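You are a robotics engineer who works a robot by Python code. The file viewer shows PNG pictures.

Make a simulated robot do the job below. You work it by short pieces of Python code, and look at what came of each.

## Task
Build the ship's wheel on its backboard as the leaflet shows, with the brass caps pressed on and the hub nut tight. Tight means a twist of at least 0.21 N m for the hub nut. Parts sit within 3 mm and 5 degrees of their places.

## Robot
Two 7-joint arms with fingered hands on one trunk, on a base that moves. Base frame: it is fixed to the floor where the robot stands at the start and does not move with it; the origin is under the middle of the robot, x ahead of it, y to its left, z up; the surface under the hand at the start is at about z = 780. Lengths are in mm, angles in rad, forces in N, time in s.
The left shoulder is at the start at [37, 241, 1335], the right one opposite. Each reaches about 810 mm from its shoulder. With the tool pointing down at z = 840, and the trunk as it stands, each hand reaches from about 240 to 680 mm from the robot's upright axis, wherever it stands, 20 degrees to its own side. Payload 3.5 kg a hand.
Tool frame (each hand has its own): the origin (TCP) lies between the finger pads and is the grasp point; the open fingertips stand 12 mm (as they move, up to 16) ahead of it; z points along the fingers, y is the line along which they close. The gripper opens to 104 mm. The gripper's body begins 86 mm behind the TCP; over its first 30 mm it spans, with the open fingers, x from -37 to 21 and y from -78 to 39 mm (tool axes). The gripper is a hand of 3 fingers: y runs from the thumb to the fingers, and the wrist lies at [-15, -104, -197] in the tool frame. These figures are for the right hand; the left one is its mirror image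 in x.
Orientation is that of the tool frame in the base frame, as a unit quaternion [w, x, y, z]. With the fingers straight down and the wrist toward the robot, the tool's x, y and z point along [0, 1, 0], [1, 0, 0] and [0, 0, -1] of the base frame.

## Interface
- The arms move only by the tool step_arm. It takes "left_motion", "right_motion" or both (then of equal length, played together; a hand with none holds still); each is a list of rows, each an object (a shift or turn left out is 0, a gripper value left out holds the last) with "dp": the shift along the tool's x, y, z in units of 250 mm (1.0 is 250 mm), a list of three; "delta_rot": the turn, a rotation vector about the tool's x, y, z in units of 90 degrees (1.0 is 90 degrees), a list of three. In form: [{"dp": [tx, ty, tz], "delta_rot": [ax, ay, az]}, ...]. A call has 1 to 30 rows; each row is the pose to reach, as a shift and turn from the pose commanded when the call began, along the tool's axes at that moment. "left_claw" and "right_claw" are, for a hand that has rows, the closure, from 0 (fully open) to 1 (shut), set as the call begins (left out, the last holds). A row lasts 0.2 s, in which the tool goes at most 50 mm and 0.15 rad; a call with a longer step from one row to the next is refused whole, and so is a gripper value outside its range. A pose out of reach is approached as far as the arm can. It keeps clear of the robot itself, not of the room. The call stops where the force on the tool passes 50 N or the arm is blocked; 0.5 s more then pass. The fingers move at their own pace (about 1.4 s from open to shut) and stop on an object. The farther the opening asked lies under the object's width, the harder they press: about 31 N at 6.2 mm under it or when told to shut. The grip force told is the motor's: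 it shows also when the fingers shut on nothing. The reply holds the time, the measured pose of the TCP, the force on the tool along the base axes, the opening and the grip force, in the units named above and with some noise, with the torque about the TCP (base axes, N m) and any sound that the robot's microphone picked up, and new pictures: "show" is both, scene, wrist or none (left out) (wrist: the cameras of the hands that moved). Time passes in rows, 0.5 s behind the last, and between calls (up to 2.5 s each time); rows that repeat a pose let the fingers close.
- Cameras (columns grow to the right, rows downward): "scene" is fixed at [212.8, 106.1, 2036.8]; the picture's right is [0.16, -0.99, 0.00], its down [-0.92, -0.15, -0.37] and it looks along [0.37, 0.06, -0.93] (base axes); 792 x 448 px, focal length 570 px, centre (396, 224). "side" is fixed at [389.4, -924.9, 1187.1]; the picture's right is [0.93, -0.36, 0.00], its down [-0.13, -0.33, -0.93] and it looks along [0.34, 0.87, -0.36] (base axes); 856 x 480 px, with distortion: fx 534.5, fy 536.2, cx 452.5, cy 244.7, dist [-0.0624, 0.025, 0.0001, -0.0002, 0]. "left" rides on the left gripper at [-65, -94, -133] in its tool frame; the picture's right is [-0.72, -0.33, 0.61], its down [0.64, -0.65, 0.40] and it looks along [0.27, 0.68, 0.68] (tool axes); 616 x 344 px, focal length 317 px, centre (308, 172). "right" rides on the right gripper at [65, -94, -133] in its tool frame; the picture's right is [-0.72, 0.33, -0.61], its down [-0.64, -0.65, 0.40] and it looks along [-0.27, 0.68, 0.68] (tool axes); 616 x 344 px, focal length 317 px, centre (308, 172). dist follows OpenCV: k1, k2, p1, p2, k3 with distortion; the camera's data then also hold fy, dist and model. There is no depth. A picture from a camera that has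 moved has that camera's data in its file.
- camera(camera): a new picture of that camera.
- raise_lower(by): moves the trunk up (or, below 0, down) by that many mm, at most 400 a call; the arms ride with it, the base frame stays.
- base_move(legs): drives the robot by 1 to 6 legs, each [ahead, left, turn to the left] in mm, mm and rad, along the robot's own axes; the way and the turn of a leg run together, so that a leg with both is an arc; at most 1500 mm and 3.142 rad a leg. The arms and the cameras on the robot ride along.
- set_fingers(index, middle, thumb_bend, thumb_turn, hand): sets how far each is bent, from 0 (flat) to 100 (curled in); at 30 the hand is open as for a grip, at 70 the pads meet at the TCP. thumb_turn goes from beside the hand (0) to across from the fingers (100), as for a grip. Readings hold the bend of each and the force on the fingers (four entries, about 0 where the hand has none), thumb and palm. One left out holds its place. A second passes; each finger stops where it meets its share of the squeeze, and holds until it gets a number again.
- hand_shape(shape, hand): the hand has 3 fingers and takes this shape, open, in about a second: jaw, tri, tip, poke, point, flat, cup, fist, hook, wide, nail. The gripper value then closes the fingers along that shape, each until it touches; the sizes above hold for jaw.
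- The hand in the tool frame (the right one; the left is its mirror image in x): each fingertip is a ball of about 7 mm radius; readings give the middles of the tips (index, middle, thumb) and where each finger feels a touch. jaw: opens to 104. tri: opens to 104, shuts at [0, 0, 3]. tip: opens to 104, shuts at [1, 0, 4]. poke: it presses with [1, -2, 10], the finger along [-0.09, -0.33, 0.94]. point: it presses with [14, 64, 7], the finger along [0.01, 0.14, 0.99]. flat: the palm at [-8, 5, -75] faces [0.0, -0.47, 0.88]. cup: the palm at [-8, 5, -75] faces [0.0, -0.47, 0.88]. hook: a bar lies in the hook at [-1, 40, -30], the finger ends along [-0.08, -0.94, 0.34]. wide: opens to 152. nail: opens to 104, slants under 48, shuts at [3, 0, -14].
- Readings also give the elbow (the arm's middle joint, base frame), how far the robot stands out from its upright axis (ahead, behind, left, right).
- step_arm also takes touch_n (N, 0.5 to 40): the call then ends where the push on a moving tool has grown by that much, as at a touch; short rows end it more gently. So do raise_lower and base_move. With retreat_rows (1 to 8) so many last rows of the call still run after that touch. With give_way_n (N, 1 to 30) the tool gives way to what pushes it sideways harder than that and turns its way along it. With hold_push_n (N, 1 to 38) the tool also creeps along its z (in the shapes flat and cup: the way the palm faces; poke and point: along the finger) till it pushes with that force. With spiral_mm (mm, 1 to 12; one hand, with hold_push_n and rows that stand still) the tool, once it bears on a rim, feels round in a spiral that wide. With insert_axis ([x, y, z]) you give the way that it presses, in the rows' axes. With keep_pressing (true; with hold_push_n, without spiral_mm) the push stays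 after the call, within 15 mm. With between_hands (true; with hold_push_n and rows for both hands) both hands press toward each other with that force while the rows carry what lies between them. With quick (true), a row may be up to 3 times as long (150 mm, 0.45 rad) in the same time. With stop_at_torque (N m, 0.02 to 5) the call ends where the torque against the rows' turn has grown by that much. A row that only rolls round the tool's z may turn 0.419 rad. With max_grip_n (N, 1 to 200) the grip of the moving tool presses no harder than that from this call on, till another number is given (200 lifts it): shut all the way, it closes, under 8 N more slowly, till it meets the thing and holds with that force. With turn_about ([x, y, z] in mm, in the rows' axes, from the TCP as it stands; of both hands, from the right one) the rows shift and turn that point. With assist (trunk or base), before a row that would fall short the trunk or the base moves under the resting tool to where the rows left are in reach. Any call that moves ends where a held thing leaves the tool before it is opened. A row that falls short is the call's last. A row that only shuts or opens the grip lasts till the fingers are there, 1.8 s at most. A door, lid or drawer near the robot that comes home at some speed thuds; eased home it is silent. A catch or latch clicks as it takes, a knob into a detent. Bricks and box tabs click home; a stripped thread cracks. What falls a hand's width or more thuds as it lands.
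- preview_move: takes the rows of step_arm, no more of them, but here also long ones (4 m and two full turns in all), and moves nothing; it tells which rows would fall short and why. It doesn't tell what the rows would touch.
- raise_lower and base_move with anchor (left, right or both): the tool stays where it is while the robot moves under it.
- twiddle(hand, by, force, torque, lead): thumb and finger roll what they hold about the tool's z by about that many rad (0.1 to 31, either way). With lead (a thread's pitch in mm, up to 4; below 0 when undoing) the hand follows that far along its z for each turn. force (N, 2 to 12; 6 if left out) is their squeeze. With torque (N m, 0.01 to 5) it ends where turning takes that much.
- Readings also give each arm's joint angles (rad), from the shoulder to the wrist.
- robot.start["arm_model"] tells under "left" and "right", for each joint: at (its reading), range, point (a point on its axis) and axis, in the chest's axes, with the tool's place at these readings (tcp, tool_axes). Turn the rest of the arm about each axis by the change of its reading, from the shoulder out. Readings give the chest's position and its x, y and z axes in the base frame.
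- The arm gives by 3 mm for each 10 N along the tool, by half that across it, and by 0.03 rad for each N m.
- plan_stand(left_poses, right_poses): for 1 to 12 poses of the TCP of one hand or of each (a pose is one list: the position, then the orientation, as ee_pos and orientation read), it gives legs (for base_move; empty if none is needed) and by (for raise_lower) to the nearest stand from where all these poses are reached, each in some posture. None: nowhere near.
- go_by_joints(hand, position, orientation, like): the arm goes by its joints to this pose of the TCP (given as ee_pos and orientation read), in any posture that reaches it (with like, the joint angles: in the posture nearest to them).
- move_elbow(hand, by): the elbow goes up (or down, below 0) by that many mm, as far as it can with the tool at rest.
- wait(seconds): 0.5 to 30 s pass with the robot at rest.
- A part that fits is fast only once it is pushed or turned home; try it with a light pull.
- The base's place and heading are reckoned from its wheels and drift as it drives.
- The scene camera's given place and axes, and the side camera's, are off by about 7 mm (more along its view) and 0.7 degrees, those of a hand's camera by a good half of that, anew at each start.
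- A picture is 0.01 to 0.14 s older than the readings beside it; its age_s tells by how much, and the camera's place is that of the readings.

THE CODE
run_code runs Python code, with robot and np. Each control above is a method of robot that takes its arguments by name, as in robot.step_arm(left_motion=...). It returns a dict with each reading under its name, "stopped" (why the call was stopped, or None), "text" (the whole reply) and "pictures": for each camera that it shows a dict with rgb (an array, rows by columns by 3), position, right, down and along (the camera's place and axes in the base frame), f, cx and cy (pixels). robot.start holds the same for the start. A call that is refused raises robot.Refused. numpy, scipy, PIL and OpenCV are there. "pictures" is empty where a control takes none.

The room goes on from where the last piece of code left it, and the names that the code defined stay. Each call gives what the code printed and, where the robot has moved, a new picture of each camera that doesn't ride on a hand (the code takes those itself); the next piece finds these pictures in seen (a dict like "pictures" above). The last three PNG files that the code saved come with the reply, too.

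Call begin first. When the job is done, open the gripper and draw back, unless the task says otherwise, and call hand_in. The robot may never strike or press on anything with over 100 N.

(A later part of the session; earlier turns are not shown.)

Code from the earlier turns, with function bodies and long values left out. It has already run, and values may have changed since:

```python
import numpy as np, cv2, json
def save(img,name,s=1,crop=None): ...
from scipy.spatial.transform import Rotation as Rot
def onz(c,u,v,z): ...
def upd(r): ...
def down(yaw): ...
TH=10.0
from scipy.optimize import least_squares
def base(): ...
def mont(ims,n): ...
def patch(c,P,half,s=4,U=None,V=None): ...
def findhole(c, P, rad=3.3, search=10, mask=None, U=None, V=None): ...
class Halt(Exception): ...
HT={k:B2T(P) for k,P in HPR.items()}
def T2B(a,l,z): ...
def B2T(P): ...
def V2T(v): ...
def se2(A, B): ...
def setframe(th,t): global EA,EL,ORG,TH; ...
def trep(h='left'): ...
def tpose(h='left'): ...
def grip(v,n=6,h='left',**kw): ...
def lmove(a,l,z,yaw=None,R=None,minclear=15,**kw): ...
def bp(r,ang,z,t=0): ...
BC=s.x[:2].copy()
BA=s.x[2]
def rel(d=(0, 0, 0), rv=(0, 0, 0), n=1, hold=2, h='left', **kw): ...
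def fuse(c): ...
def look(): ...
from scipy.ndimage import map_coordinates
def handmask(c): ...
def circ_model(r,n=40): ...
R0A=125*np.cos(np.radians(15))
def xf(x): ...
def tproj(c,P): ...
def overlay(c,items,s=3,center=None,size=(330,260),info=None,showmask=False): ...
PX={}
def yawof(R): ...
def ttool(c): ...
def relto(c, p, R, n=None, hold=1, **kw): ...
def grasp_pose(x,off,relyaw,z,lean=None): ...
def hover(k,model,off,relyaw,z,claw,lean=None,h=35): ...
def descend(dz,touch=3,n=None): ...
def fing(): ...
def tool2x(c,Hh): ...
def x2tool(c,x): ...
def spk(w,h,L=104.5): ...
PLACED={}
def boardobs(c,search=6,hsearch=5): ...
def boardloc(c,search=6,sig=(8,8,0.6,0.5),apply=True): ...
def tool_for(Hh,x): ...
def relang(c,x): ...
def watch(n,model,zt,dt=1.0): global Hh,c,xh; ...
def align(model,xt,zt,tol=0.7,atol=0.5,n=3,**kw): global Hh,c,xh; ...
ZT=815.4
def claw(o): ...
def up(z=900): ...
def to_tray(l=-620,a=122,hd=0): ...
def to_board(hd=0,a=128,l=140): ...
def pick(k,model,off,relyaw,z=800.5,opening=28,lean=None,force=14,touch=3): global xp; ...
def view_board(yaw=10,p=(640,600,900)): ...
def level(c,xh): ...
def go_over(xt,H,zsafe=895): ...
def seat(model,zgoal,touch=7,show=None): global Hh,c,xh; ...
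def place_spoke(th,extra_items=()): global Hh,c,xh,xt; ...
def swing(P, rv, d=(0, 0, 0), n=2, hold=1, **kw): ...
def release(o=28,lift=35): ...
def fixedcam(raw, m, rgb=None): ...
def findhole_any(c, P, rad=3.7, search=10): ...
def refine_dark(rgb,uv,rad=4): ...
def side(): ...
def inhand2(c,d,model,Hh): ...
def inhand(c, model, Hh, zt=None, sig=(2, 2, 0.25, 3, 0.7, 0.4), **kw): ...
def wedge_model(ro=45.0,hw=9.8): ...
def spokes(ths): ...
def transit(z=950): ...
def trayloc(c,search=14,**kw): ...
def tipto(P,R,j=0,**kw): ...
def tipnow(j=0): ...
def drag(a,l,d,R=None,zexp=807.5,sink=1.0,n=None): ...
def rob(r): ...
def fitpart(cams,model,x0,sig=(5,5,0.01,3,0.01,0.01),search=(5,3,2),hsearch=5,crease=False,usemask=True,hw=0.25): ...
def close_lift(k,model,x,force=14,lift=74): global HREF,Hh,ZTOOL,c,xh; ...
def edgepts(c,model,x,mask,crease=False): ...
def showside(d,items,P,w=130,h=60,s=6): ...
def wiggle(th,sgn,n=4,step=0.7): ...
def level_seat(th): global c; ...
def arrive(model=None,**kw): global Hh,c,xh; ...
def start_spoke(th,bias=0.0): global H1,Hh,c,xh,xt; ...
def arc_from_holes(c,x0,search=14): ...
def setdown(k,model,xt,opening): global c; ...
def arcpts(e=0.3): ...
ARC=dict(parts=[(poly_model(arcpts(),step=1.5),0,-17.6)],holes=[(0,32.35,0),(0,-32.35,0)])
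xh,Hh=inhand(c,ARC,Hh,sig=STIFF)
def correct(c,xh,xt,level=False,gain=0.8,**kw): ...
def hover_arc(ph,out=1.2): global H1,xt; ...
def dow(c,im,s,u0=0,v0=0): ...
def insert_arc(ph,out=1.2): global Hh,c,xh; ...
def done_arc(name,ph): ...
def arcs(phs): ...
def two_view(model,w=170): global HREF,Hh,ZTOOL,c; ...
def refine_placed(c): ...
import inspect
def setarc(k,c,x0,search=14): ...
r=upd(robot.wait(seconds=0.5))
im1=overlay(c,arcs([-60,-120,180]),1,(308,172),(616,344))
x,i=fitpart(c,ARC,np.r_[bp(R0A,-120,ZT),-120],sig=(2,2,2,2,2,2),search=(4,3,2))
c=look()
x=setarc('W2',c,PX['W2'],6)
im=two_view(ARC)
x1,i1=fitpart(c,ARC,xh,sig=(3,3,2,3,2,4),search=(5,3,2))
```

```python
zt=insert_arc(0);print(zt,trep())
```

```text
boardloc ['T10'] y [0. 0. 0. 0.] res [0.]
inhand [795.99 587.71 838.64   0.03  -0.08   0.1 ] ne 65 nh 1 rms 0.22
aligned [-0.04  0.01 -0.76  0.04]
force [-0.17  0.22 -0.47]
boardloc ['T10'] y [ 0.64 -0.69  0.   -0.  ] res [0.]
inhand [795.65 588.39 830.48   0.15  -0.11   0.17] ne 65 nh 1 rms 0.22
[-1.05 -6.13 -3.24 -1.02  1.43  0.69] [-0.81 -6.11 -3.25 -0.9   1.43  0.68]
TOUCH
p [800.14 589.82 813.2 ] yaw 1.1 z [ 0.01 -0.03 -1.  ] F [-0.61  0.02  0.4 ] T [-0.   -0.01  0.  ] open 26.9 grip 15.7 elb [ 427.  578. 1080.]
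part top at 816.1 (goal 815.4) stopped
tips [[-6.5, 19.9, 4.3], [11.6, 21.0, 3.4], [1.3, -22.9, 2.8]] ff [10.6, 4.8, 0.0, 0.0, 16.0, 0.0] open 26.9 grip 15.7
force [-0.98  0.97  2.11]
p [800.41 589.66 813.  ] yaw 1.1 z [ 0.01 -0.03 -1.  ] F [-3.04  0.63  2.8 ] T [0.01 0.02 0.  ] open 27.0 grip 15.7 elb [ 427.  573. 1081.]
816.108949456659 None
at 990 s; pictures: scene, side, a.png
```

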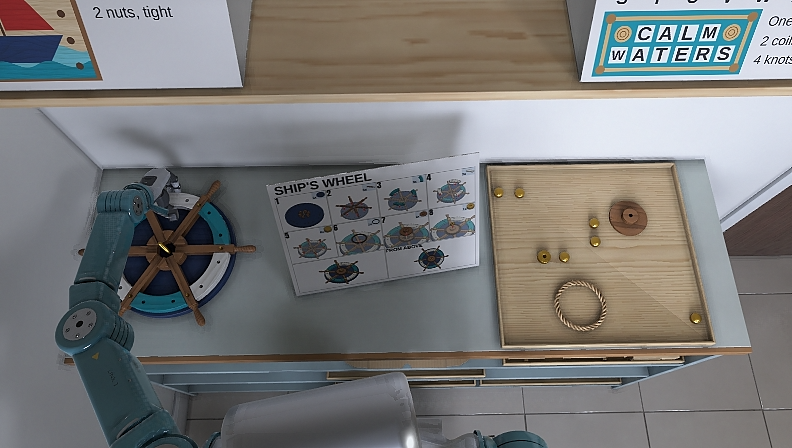

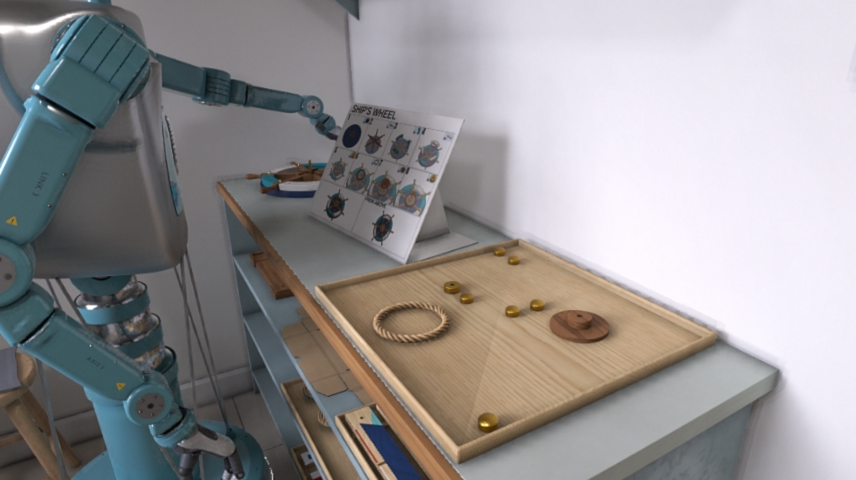

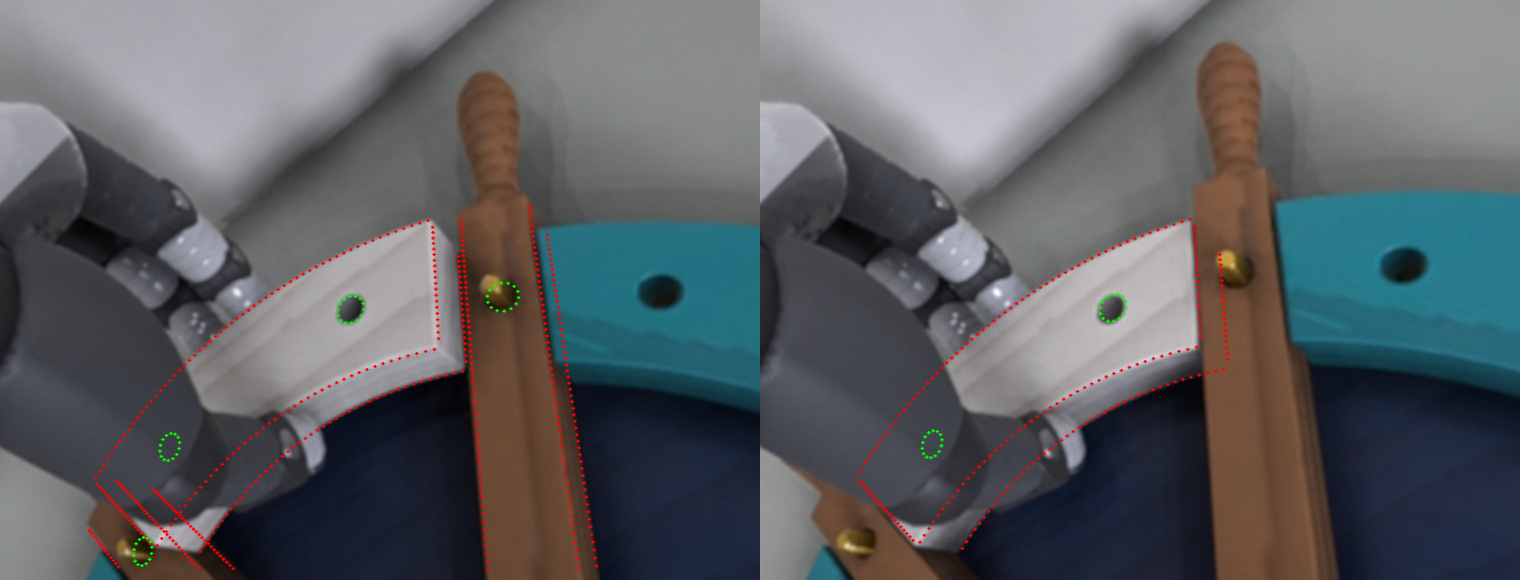

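```python
done_arc('W2',0)
SV=[]
for (a,l,z,yaw) in [(730,640,900,0),(630,660,930,0),(600,600,900,50),(570,560,920,90),(600,640,900,10),(690,660,930,-45),(640,600,900,-90),(620,560,900,-30)]:
    try: lmove(a,l,z,yaw,hold=2)
    except Halt as e: print(e);continue
    c=look();boardloc(c,4,apply=False);SV.append(c)
save(np.vstack([np.hstack([overlay(c,[],1,(308,172),(616,344)) for c in SV[i:i+2]]) for i in range(0,len(SV)-1,2)]),'a.png')
```

```text
boardloc ['T10', 'T21', 'W20', 'W21'] y [ 0.1   0.11 -0.21  0.25] res [0.1 0.5 1.4 1.1]
boardloc ['T10', 'T11', 'T20', 'T21', 'W20', 'W21'] y [-0.83  1.2   0.23  0.05] res [0.1 0.2 0.6 0.9 0.9 0.9]
boardloc ['T10', 'T20', 'T21', 'W10', 'W20', 'W21'] y [-0.    0.24 -0.05 -0.27] res [0.7 1.  1.3 0.1 0.4 0.3]
unsafe False lwall 82 [ 1.51  1.17 -1.47  2.02  1.   -1.99  2.35]
boardloc ['T10', 'T11', 'T30', 'T31', 'T21', 'W11', 'W30', 'W20', 'W21'] y [ 0.23  0.77 -0.11 -0.09] res [0.1 0.1 0.2 0.1 0.8 1.  2.3 0.5 0.5]
unsafe True lwall -10 [ 1.44  1.09 -1.17  0.82  1.97 -1.29 -1.16]
boardloc ['T30', 'T31', 'W30', 'W31'] y [ 0.96  0.98  0.66 -0.18] res [0.5 0.1 0.2 0.5]
boardloc ['T11', 'T30', 'W30', 'W31'] y [ 0.46  0.24  0.18 -0.21] res [1.2 1.8 0.1 0.3]
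at 1007 s; pictures: scene, side, a.png
```

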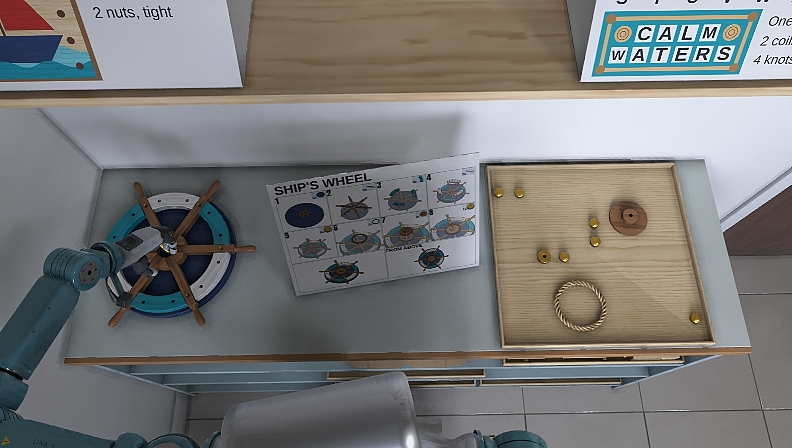

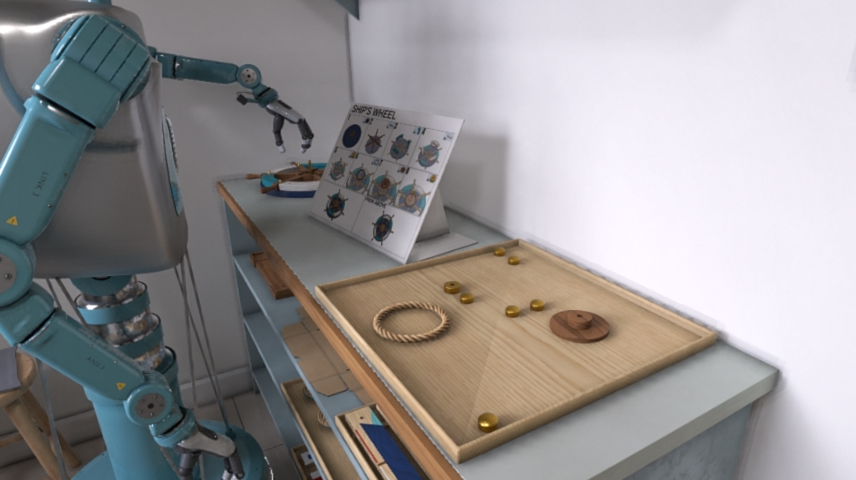

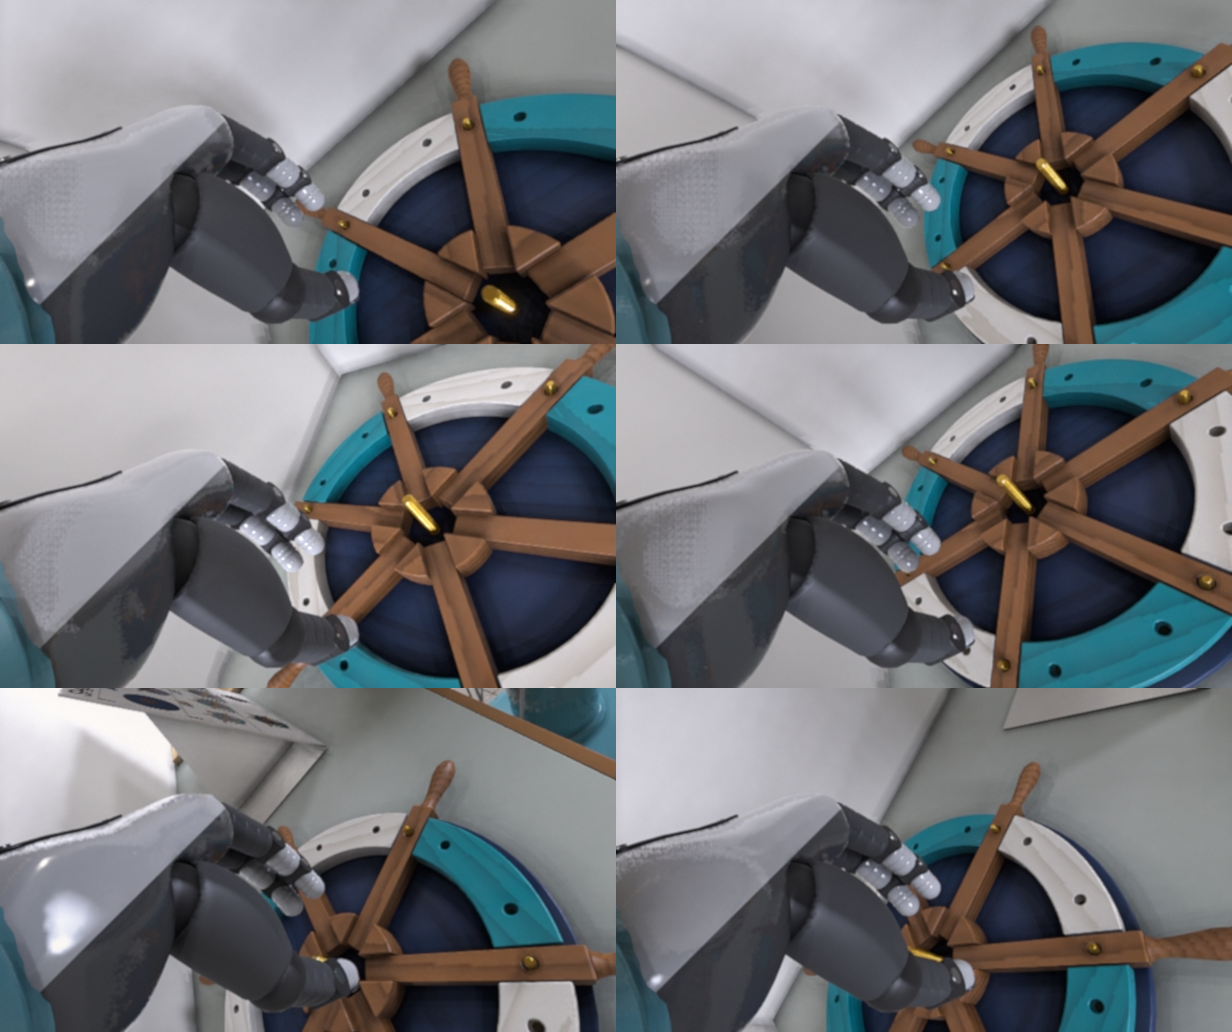

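```python
keys=[k+str(j) for k in PLACED for j in (0,1)]
P0=np.array([PLACED[k[:-1]][int(k[-1])] for k in keys])
OB=[]
for i,c in enumerate(SV):
    for k,P,uv in boardobs(c,4,4):
        if isinstance(k,str): OB.append((i,keys.index(k),uv))
C0=np.r_[BC,ZT]
def fba(y,zs=2.0):
    P=P0+y[:36].reshape(12,3);Y=y[36:].reshape(-1,6);r=[]
    for i,j,uv in OB:
        Q=(P[j]-C0)@Rot.from_rotvec(np.radians(Y[i,3:])).as_matrix().T+C0+Y[i,:3]
        r.append((tproj(SV[i],Q)[0]-uv)/0.35)
    return np.r_[np.concatenate(r),(y[:36].reshape(12,3)/[0.8,0.8,zs]).ravel(),(Y/[1,1,0.7,0.2,0.2,0.3]).ravel()]
s=least_squares(fba,np.zeros(36+6*len(SV)),loss='soft_l1')
D=s.x[:36].reshape(12,3)
for k,d,P,j in zip(keys,D,P0,range(12)):
    Q=P+d-C0;print(k,d.round(2),'r %.1f ang %.1f z %.1f'%(np.hypot(*Q[:2]),np.degrees(np.arctan2(Q[1],Q[0])),Q[2]),sum(o[1]==j for o in OB))
print(np.round(s.x[36:].reshape(-1,6),2));print(np.round(s.fun[:2*len(OB)].reshape(-1,2)*0.35,1).T)
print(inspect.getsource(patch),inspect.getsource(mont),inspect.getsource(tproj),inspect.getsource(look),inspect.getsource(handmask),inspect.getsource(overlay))
```

```text
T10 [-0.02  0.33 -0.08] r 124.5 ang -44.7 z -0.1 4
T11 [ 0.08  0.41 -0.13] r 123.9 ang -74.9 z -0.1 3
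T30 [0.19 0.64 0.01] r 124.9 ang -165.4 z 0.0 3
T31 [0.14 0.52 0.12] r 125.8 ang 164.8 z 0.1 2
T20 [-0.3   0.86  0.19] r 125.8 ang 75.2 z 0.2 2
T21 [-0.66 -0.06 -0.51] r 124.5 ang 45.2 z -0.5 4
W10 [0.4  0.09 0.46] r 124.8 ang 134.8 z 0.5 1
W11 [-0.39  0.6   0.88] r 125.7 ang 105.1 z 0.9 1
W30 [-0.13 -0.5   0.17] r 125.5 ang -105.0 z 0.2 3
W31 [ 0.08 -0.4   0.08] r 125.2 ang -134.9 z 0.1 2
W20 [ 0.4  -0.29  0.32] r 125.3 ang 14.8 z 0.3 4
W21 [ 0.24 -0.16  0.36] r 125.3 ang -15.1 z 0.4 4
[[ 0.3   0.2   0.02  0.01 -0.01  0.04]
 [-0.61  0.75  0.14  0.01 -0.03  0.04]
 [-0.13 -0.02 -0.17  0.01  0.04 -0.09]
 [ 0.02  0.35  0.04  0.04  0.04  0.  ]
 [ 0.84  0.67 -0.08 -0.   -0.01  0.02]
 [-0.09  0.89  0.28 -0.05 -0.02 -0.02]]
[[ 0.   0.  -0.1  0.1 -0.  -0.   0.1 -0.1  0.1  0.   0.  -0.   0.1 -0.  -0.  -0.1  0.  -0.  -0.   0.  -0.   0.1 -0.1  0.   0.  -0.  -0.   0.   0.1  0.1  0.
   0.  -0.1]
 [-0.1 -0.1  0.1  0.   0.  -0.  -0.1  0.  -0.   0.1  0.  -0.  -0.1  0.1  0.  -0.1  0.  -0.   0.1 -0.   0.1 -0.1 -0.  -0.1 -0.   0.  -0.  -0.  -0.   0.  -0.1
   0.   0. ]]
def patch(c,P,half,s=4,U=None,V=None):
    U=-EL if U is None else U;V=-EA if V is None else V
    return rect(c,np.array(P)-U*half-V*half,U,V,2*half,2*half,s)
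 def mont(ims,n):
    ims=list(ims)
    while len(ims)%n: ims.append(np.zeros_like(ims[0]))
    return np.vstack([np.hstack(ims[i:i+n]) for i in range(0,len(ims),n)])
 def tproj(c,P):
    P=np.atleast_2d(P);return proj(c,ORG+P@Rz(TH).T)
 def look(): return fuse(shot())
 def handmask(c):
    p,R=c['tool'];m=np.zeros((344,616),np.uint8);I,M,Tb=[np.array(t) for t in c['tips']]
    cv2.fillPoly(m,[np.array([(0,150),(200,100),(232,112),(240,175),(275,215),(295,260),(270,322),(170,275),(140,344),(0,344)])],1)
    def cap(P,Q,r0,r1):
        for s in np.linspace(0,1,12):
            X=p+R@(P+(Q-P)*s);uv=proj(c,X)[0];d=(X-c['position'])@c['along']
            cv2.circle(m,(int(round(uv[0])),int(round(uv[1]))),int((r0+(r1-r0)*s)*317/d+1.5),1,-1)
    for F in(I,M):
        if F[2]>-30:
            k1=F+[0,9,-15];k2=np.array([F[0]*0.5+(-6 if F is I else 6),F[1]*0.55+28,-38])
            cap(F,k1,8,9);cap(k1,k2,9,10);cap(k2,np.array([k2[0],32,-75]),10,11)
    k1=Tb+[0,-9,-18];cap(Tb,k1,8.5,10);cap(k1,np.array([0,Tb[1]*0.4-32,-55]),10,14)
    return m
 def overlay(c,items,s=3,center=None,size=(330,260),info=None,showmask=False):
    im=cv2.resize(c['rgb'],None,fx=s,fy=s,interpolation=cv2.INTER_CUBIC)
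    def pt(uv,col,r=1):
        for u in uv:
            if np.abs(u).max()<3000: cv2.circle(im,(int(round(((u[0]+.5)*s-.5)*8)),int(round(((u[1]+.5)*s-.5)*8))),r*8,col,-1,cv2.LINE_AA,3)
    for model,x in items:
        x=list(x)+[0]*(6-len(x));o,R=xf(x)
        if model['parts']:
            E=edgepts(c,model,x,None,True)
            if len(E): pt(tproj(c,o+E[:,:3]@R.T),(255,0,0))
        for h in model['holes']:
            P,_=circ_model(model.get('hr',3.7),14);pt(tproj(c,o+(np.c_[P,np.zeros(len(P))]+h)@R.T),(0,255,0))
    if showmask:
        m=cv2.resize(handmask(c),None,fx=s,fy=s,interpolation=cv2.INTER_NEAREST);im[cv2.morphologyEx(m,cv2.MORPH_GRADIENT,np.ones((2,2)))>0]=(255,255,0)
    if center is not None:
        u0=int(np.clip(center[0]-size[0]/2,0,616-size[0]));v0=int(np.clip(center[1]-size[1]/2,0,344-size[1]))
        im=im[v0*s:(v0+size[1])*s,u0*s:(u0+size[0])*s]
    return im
at 1007 s; pictures: none, as the robot has not moved
```

```python
for k,d,P in zip(keys,D,P0): PLACED[k[:-1]][int(k[-1])]=P+d*[1,1,0.4]
from scipy.spatial import ConvexHull
def brass(rgb):
    f=rgb.astype(np.float32);return (f[...,1]-f[...,2])/(f[...,0]+8)
def revpts(prof,n=48):
    t=np.arange(n)*2*np.pi/n
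    return np.concatenate([np.c_[r*np.cos(t),r*np.sin(t),np.full(n,z)] for r,z in prof])
def pose3(x):
    x=list(x)+[0]*(5-len(x));return np.array(x[:3]),Rot.from_rotvec(np.radians([x[3],x[4],0])).as_matrix()
def sil(c,prof,x,step=1.0):
    o,R=pose3(x);uv=tproj(c,o+revpts(prof)@R.T);h=uv[ConvexHull(uv).vertices];return h
def resample(h,step=1.0):
    h2=np.vstack([h,h[:1]]);d=np.r_[0,np.cumsum(np.linalg.norm(np.diff(h2,axis=0),axis=1))];s=np.arange(0,d[-1],step)
    f=lambda s:np.c_[np.interp(s%d[-1],d,h2[:,0]),np.interp(s%d[-1],d,h2[:,1])]
    P=f(s);t=f(s+0.7)-f(s-0.7);t/=np.linalg.norm(t,axis=1)[:,None];return P,np.c_[t[:,1],-t[:,0]]
def drawsil(c,items,center,size=(60,60),s=6,col=(255,0,0)):
    u0=int(np.clip(center[0]-size[0]/2,0,c['rgb'].shape[1]-size[0]));v0=int(np.clip(center[1]-size[1]/2,0,c['rgb'].shape[0]-size[1]))
    im=cv2.resize(c['rgb'][v0:v0+size[1],u0:u0+size[0]],None,fx=s,fy=s,interpolation=cv2.INTER_CUBIC)
    for prof,x in items:
        P,_=resample(sil(c,prof,x),max(1.2,7/s))
        for u in P: cv2.circle(im,(int(round(((u[0]-u0+.5)*s-.5)*8)),int(round(((u[1]-v0+.5)*s-.5)*8))),8,col,-1,cv2.LINE_AA,3)
    return im
PIN=[(3,0),(3,6.5),(2.5,8.1),(1.5,9.1),(0.3,9.5)]
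for c in SV: c['y']=boardloc(c,4,apply=False)
ims=[]
for th in (30,90,150,-150,-90,-30):
    row=[]
    for c in SV:
        P=bp(125,th,ZT)+c['y'][:3];uv=tproj(c,P)[0]
        if 12<uv[0]<604 and 12<uv[1]<332 and not handmask(c)[int(uv[1]),int(uv[0])]: row.append(drawsil(c,[(PIN,P)],uv,(32,32),8))
    ims+=(row+[np.zeros((256,256,3),np.uint8)]*4)[:4]
save(mont(ims,4),'a.png')
```

```text
boardloc ['T10', 'T21', 'W20', 'W21'] y [ 0.33  0.13 -0.    0.07] res [0.2 0.2 0.2 0.2]
boardloc ['T10', 'T11', 'T20', 'T21', 'W20', 'W21'] y [-0.66  0.85  0.24  0.  ] res [0.1 0.1 0.1 0.3 0.2 0.2]
boardloc ['T10', 'T20', 'T21', 'W10', 'W20', 'W21'] y [-0.2   0.05 -0.08 -0.14] res [0.  0.1 0.3 0.1 0.1 0. ]
boardloc ['T10', 'T11', 'T30', 'T31', 'T21', 'W11', 'W30', 'W20', 'W21'] y [ 0.04  0.35  0.02 -0.01] res [0.1 0.2 0.1 0.1 0.2 0.5 0.1 0.1 0.1]
boardloc ['T30', 'T31', 'W30', 'W31'] y [0.86 0.72 0.   0.02] res [0.1 0.  0.  0. ]
boardloc ['T11', 'T30', 'W30', 'W31'] y [-0.12  0.92  0.38 -0.01] res [0.  0.1 0.1 0.1]
at 1007 s; pictures: a.png
```

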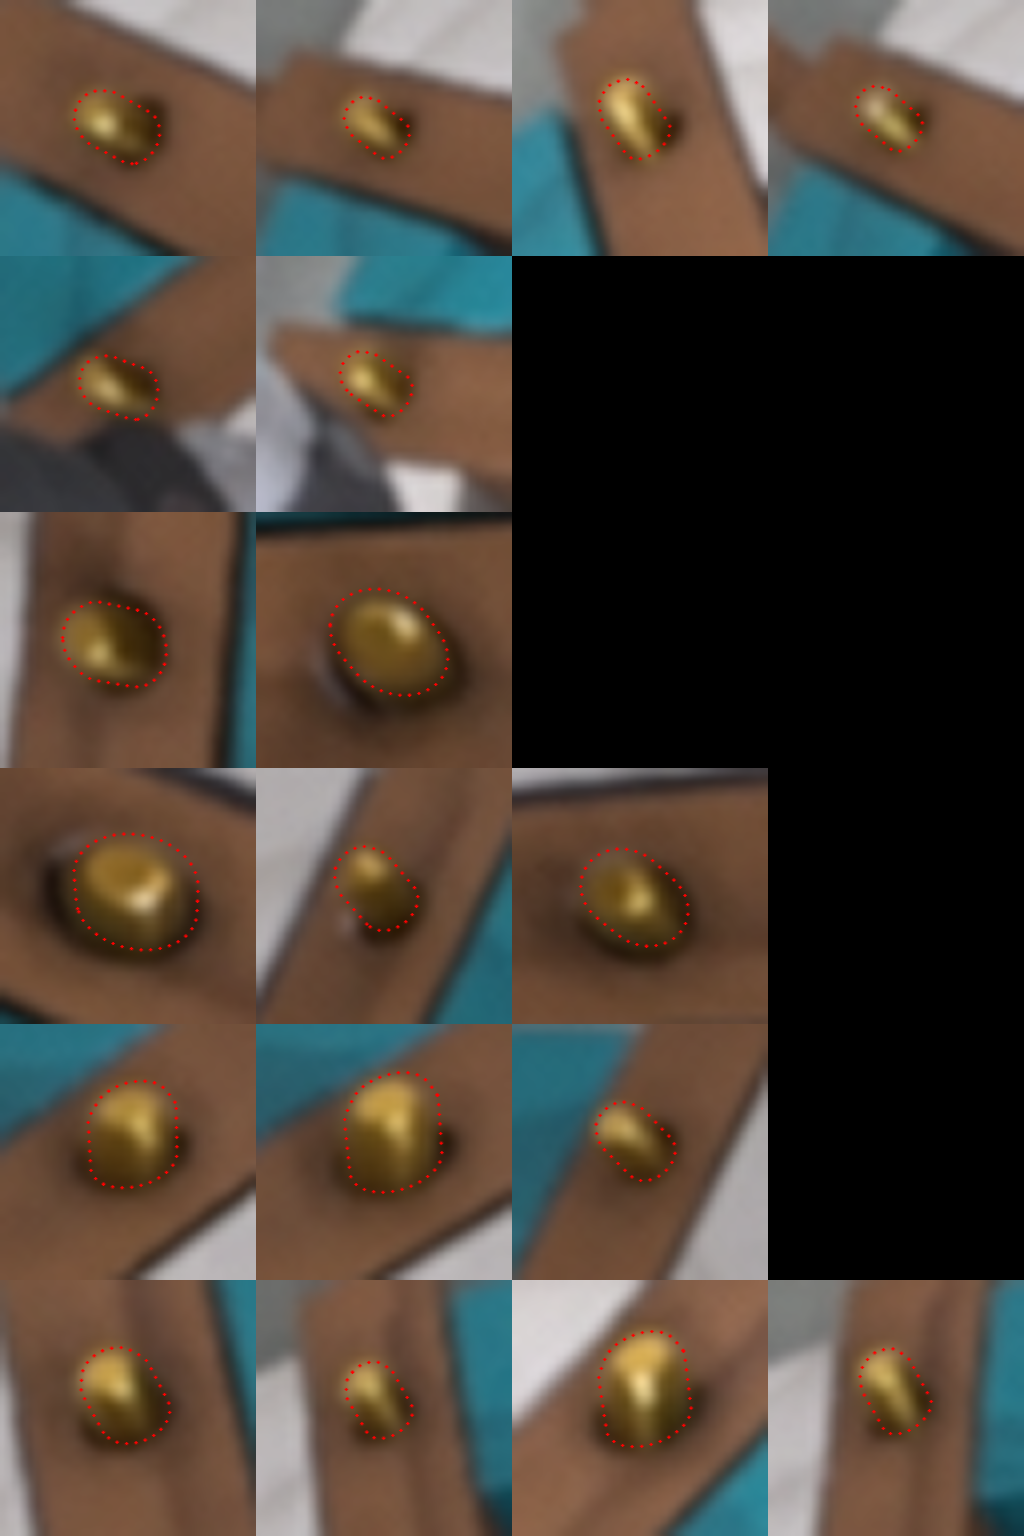

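```python
lmove(620,560,900,0);to_tray();lmove(620,-260,940,20,hold=2);c=look()
TV=[c]
for (a,l,z,yaw) in [(680,-330,900,0),(730,-260,890,60),(690,-390,880,60),(640,-270,880,0)]:
    lmove(a,l,z,yaw,hold=2);TV.append(look())
d=side()
save(mont([c['rgb'] for c in TV],2),'a.png')
```

```text
base [ 116.64 -615.07   -0.17] None
at 1023 s; pictures: scene, side, a.png
```

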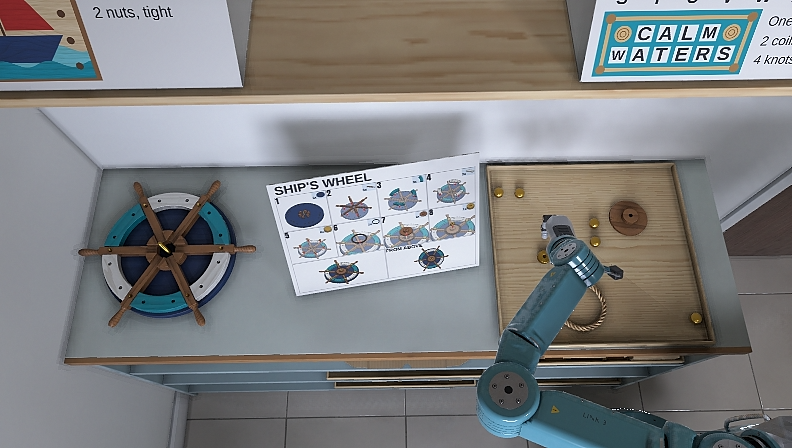

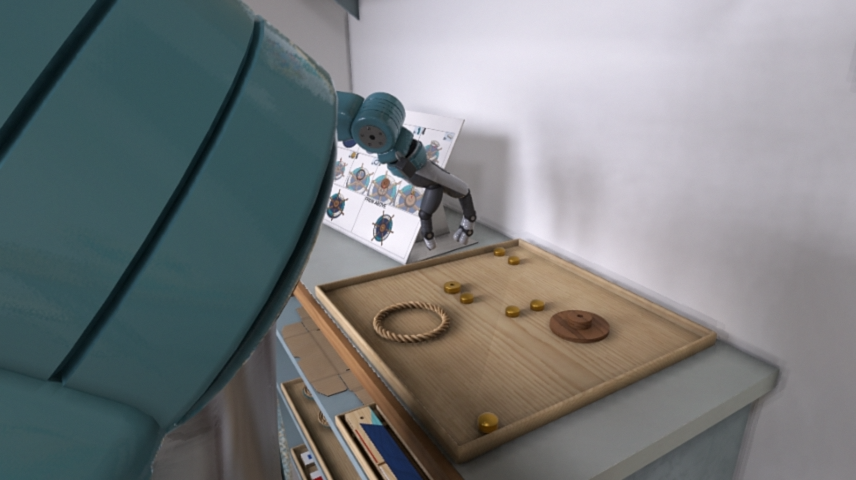

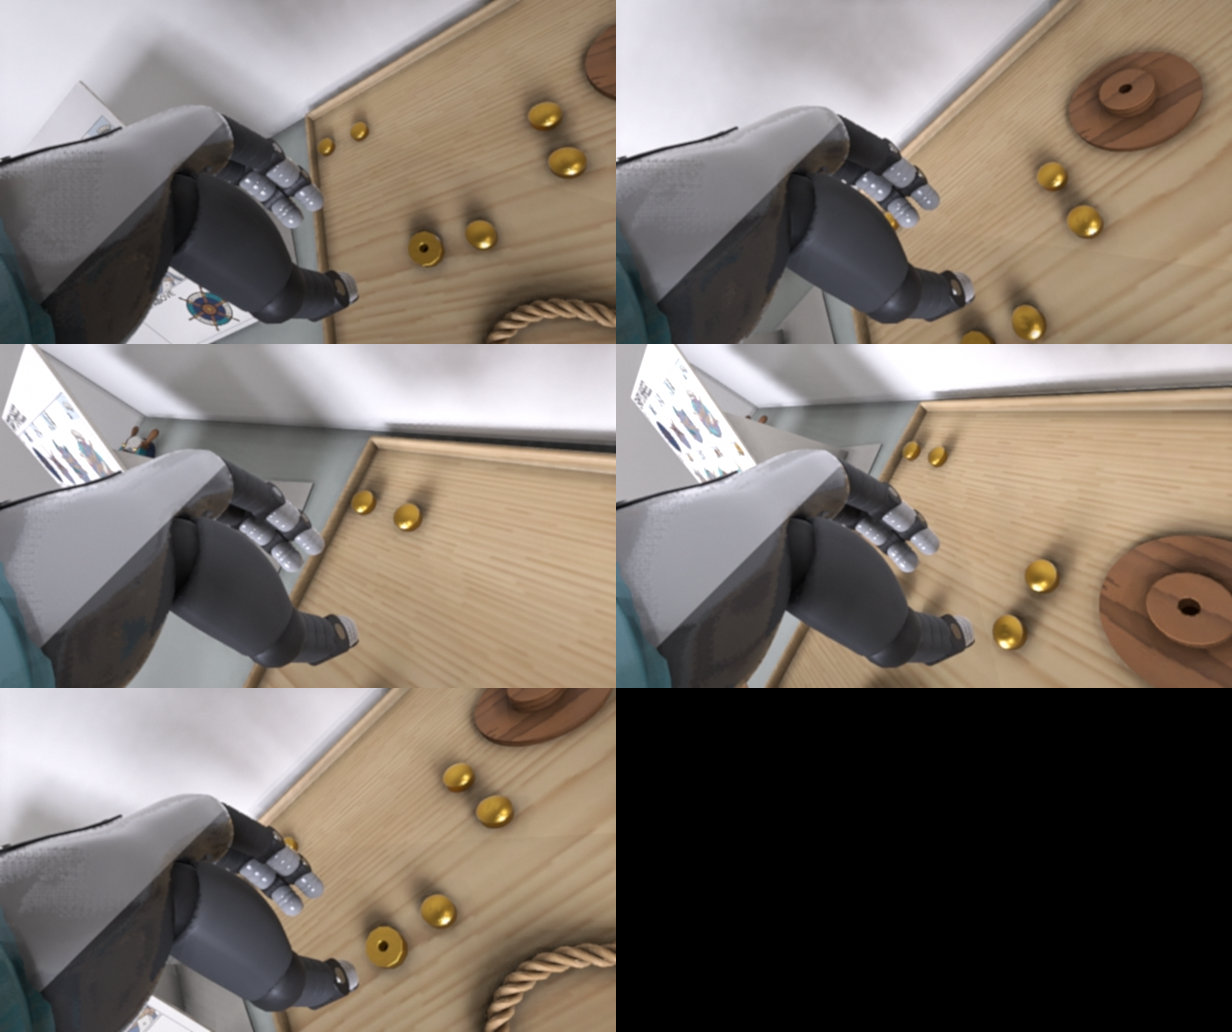

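```python
a=findhole(TV[0],T2B(*HT['nut']),3.7,16);a2=findhole(TV[4],T2B(*HT['nut']),3.7,16);b=findhole(TV[1],T2B(*HT['hub']),3.7,18);b2=findhole(TV[3],T2B(*HT['hub']),3.7,18)
print([B2T(x['P']) for x in (a,a2,b,b2)],HT['nut'],HT['hub'])
th,t,res=se2(np.array([HT['nut'],HT['nut'],HT['hub'],HT['hub']]),np.array([x['P'] for x in (a,a2,b,b2)]));print(th-TH,res);setframe(th,t)
def edgeobs(c,prof,x,search=3,mask=None,feat=brass,thr=0.05):
    P,n=resample(sil(c,prof,x),1.0)
    if ((P-P.mean(0))*n).sum()<0: n=-n
    H,W=c['rgb'].shape[:2]
    f=feat(c['rgb']);ss=np.arange(-search-1.5,search+1.51,0.25);Q=P[:,None]+n[:,None]*ss[None,:,None]
    v=map_coordinates(f,[Q[...,1],Q[...,0]],order=1,mode='nearest');g=v[:,:-12]-v[:,12:];sc=ss[6:-6]
    j=g.argmax(1);gj=g[np.arange(len(j)),j];ok=(gj>thr)&(j>0)&(j<len(sc)-1)&(P[:,0]>3)&(P[:,0]<W-4)&(P[:,1]>3)&(P[:,1]<H-4)
    Wt=np.maximum(g-0.6*gj[:,None],0);off=(Wt*sc).sum(1)/np.maximum(Wt.sum(1),1e-6);E=P+n*off[:,None]
    if mask is not None: ok&=mask[np.clip(E[:,1].astype(int),0,H-1),np.clip(E[:,0].astype(int),0,W-1)]==0
    return E[ok],n[ok]
def silres(c,prof,x,E,n):
    o,R=pose3(x);uv=tproj(c,o+revpts(prof,64)@R.T);return (n@uv.T).max(1)-(E*n).sum(1)
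def blobs(c,thr=0.36):
    m=(brass(cv2.GaussianBlur(c['rgb'],(3,3),0))>thr).astype(np.uint8);m=cv2.morphologyEx(m,cv2.MORPH_OPEN,np.ones((3,3)))
    cs,_=cv2.findContours(m,cv2.RETR_EXTERNAL,cv2.CHAIN_APPROX_NONE);out=[]
    for k in cs:
        h=cv2.convexHull(k);M=cv2.moments(h)
        if M['m00']>40: out.append((M['m10']/M['m00'],M['m01']/M['m00'],M['m00']))
    return out
for c in TV: print([np.round(B2T(onz(c,u,v,791.5))[:2],1).tolist() for u,v,A in blobs(c)])
print([np.round(B2T(onz(d,u,v,791.5))[:2],1).tolist() for u,v,A in blobs(d)] if 0 else '')
ims=[]
for P in [(500,-588),(684,-395),(728,-399),(645,-319),(651,-274)]:
    uv=tproj(d,np.r_[P,791.5])[0];ims.append(drawsil(d,[],uv,(36,36),8))
save(np.hstack(ims),'a.png')
save(np.clip(np.hstack([brass(TV[1]['rgb']),brass(TV[4]['rgb'])])*330,0,255).astype(np.uint8)[...,None].repeat(3,2),'b.png')
```

```text
[array([ 646.53, -274.15,  796.22]), array([ 646.04, -274.6 ,  796.22]), array([ 740.47, -485.29,  804.86]), array([ 740.26, -484.87,  804.86])] [ 650.55 -274.05  796.22] [ 745.21 -485.18  804.86]
-0.08916920166025122 [[ 0.38  0.02]
 [-0.01 -0.53]
 [-0.04  0.07]
 [-0.33  0.44]]
[[651.4, -274.1], [650.4, -320.9], [685.9, -397.3], [816.6, -185.5], [813.5, -235.5], [731.6, -401.7]]
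[[660.1, -278.2], [650.0, -321.4], [813.5, -238.8], [686.1, -397.9], [731.7, -402.5]]
[[813.5, -238.0], [816.1, -188.0]]
[[686.3, -398.1], [732.6, -402.6], [813.9, -237.0], [816.5, -186.7]]
[[650.7, -274.7], [649.5, -321.5], [813.2, -242.2], [684.7, -397.2], [730.5, -401.8]]
at 1023 s; pictures: a.png, b.png
```

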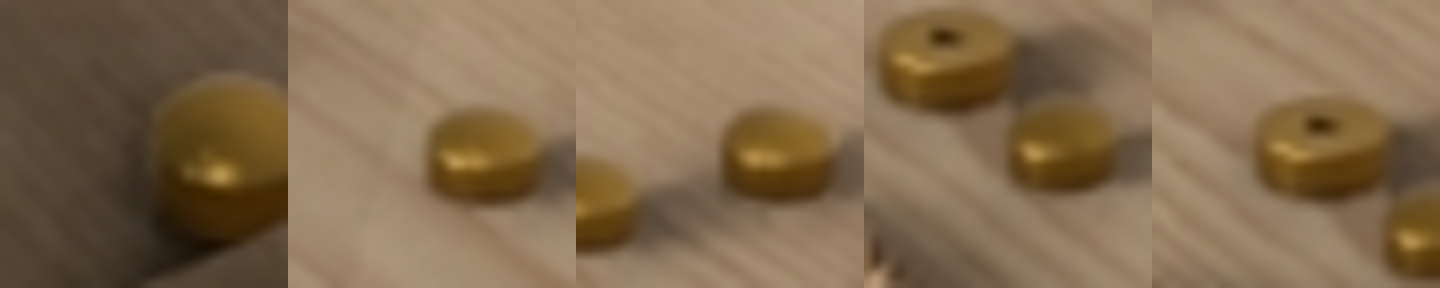

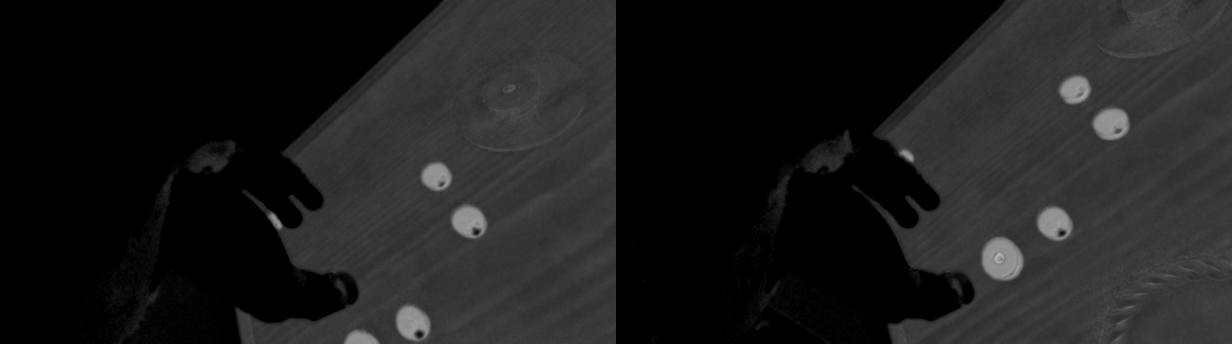

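```python
def blin(rgb,k=0.2):
    f=rgb.astype(np.float32);return (f[...,1]-f[...,2]-k*f[...,0])/100
def capprof(r,h1,h2):
    return [(r-0.3,0),(r,0.4),(r,h1-0.6),(r-0.5,h1)]+[((r-0.5)*q,h1+(h2-h1)*(1-q*q)) for q in (0.8,0.6,0.4,0.15)]
CP={'C1':[650,-321.3],'C2':[686,-397.7],'C3':[731.6,-402.2],'C4':[813.5,-237.3],'C5':[816.3,-186.8]}
ZF=785.6;sh=np.array([11,9.5,12.5]);cams=TV+[d]
X=np.array(list(CP.values()),float);Y=np.zeros((len(cams),3))
for it in range(3):
    data=[]
    for i,c in enumerate(cams):
        m=None if c is d else cv2.dilate(handmask(c),np.ones((7,7)))
        for j in range(5):
            x=np.r_[X[j],ZF]+Y[i];uv=tproj(c,x+[0,0,6])[0]
            if not(5<uv[0]<c['rgb'].shape[1]-5 and 5<uv[1]<c['rgb'].shape[0]-5): continue
            E,n=edgeobs(c,capprof(*sh),x,3 if it==0 else 2,m,blin,0.06)
            if len(E)>25: data.append((i,j,E,n))
    def f(y):
        s_=y[:3];X_=y[3:13].reshape(5,2);Y_=y[13:].reshape(-1,3)
        r=[silres(cams[i],capprof(*s_),np.r_[X_[j],ZF]+Y_[i],E,n)/0.6 for i,j,E,n in data]
        return np.r_[np.concatenate(r),(Y_/0.8).ravel(),(s_-[11,9.5,12.5])/3]
    s=least_squares(f,np.r_[sh,X.ravel(),Y.ravel()],loss='soft_l1');sh=s.x[:3];X=s.x[3:13].reshape(5,2);Y=s.x[13:].reshape(-1,3)
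    print(sh,np.sqrt(np.mean(s.fun**2))*0.6)
print(X,Y)
save(mont([drawsil(cams[i],[(capprof(*sh),np.r_[X[j],ZF]+Y[i])],tproj(cams[i],np.r_[X[j],ZF+6])[0],(48,48),5) for i,j,E,n in data],6),'a.png')
```

```text
[10.77  8.33 10.77] 0.5078535139536526
[10.77  8.45 11.05] 0.4160823416333945
[10.77  8.47 11.07] 0.413191555204046
[[ 650.26 -321.35]
 [ 686.22 -397.76]
 [ 732.52 -402.31]
 [ 814.52 -234.82]
 [ 816.89 -184.61]] [[ 0.2   0.61  0.35]
 [-0.4   0.01  1.17]
 [-0.79 -1.4  -0.65]
 [-0.05  0.19  0.51]
 [-0.01  0.19 -0.35]
 [ 5.06 -0.17  0.33]]
at 1023 s; pictures: a.png
```

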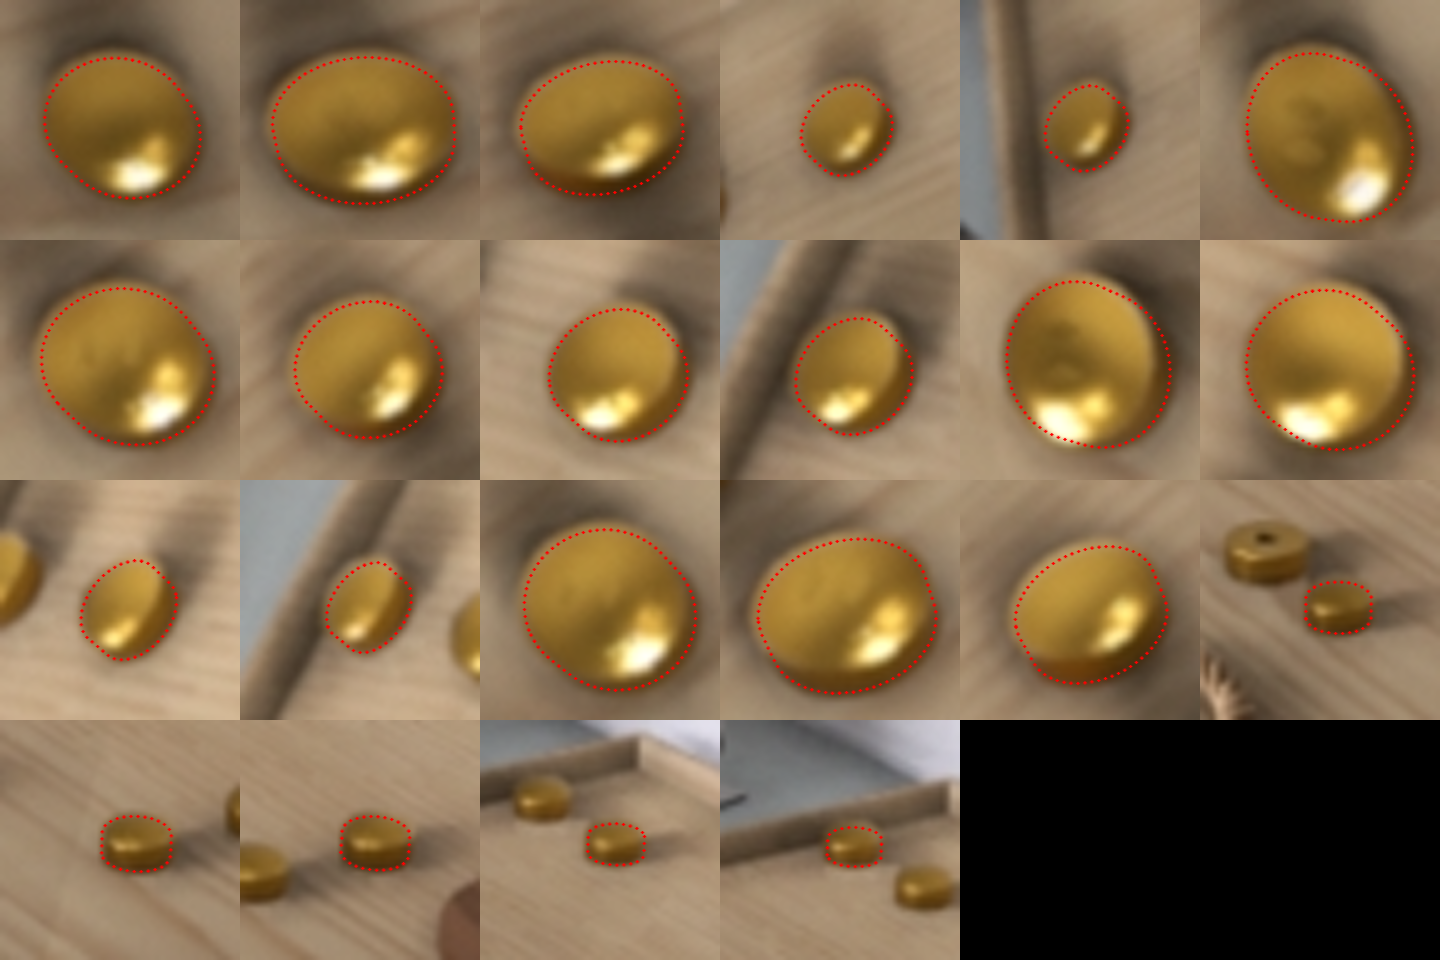

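```python
CAP=capprof(10.8,8.6,11.3)
CP={k:X[j].copy() for j,k in enumerate(CP)};CP['C6']=np.array([513.,-592.])
def fitrev(cams,prof,x0,sig,search=(4,2.5,2),feat=blin,thr=0.06,usemask=True):
    if isinstance(cams,dict): cams=[cams]
    x0=np.array(list(x0)+[0]*(5-len(x0)),float);x=x0.copy();sig=np.array(sig,float)
    ms=[(c['m2'] if 'm2' in c else handmask(c)) if (usemask and 'tool' in c) else None for c in cams]
    for sr in search:
        data=[(c,)+edgeobs(c,prof,x,sr,m,feat,thr) for c,m in zip(cams,ms)]
        f=lambda y:np.r_[np.concatenate([silres(c,prof,y,E,n)/0.6 for c,E,n in data]),(y-x0)/sig]
        s=least_squares(f,x,loss='soft_l1',x_scale=sig);x=s.x
    ne=len(s.fun)-5;return x,ne,float(np.sqrt(np.mean(s.fun[:ne]**2))*0.6) if ne else 9
def findcap(c,P,rad=25):
    b=[B2T(onz(c,u,v,ZF+6))[:2] for u,v,A in blobs(c)];b=[q for q in b if np.linalg.norm(q-P[:2])<rad]
    if not b: raise Halt('cap not seen')
    q=min(b,key=lambda q:np.linalg.norm(q-P[:2]))
    return fitrev(c,CAP,np.r_[q,ZF],(4,4,0.01,0.01,0.01))
COFF=np.array([2.2,1.0,0])
def caphover(k,yaw,opening=30,h=45):
    global c,xc
    R=down(yaw);p=np.r_[CP[k],ZF+12]-R@COFF
    lmove(p[0],p[1],max(tpose()[0][2],p[2]+h),R=R,claw=claw(opening));lmove(p[0],p[1],p[2]+h,R=R,hold=2);c=look()
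    xc,ne,rms=findcap(c,CP[k]);print('cap',k,xc[:2],'d',xc[:2]-CP[k],ne,round(rms,2))
    p=np.r_[xc[:2],ZF+12]-R@COFF;relto(c,p+[0,0,h-25],R,hold=2);c=look()
    return drawsil(c,[(CAP,xc)],(325,235),(130,120),4)
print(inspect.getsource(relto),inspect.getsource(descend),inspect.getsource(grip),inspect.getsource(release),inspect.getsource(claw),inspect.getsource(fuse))
save(caphover('C1',0),'a.png');trep();fing()
```

```text
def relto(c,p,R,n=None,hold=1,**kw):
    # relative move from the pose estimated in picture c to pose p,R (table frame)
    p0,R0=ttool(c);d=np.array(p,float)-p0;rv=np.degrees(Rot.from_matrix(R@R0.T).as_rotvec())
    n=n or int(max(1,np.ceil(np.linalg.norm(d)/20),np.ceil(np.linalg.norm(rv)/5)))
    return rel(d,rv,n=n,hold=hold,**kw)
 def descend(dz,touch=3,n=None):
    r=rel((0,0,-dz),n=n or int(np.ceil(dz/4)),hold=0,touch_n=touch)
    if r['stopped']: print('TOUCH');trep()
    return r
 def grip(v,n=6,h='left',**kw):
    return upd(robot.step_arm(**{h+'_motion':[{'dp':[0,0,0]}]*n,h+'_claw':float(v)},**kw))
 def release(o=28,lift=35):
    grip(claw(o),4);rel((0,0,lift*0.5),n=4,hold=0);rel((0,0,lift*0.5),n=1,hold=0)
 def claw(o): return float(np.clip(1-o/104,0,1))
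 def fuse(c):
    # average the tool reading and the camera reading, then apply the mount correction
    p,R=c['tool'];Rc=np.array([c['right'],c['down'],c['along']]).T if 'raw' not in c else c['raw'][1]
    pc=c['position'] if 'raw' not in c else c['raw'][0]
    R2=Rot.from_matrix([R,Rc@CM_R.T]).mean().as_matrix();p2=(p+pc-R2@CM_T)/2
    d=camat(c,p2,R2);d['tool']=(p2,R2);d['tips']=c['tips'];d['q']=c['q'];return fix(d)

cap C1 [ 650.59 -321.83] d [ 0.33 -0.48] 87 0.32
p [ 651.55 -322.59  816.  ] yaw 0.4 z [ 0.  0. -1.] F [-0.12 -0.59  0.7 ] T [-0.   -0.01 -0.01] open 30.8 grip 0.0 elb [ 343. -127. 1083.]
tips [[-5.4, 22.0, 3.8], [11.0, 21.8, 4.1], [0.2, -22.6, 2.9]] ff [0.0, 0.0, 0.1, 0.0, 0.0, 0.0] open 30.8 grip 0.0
at 1026 s; pictures: scene, side, a.png
```

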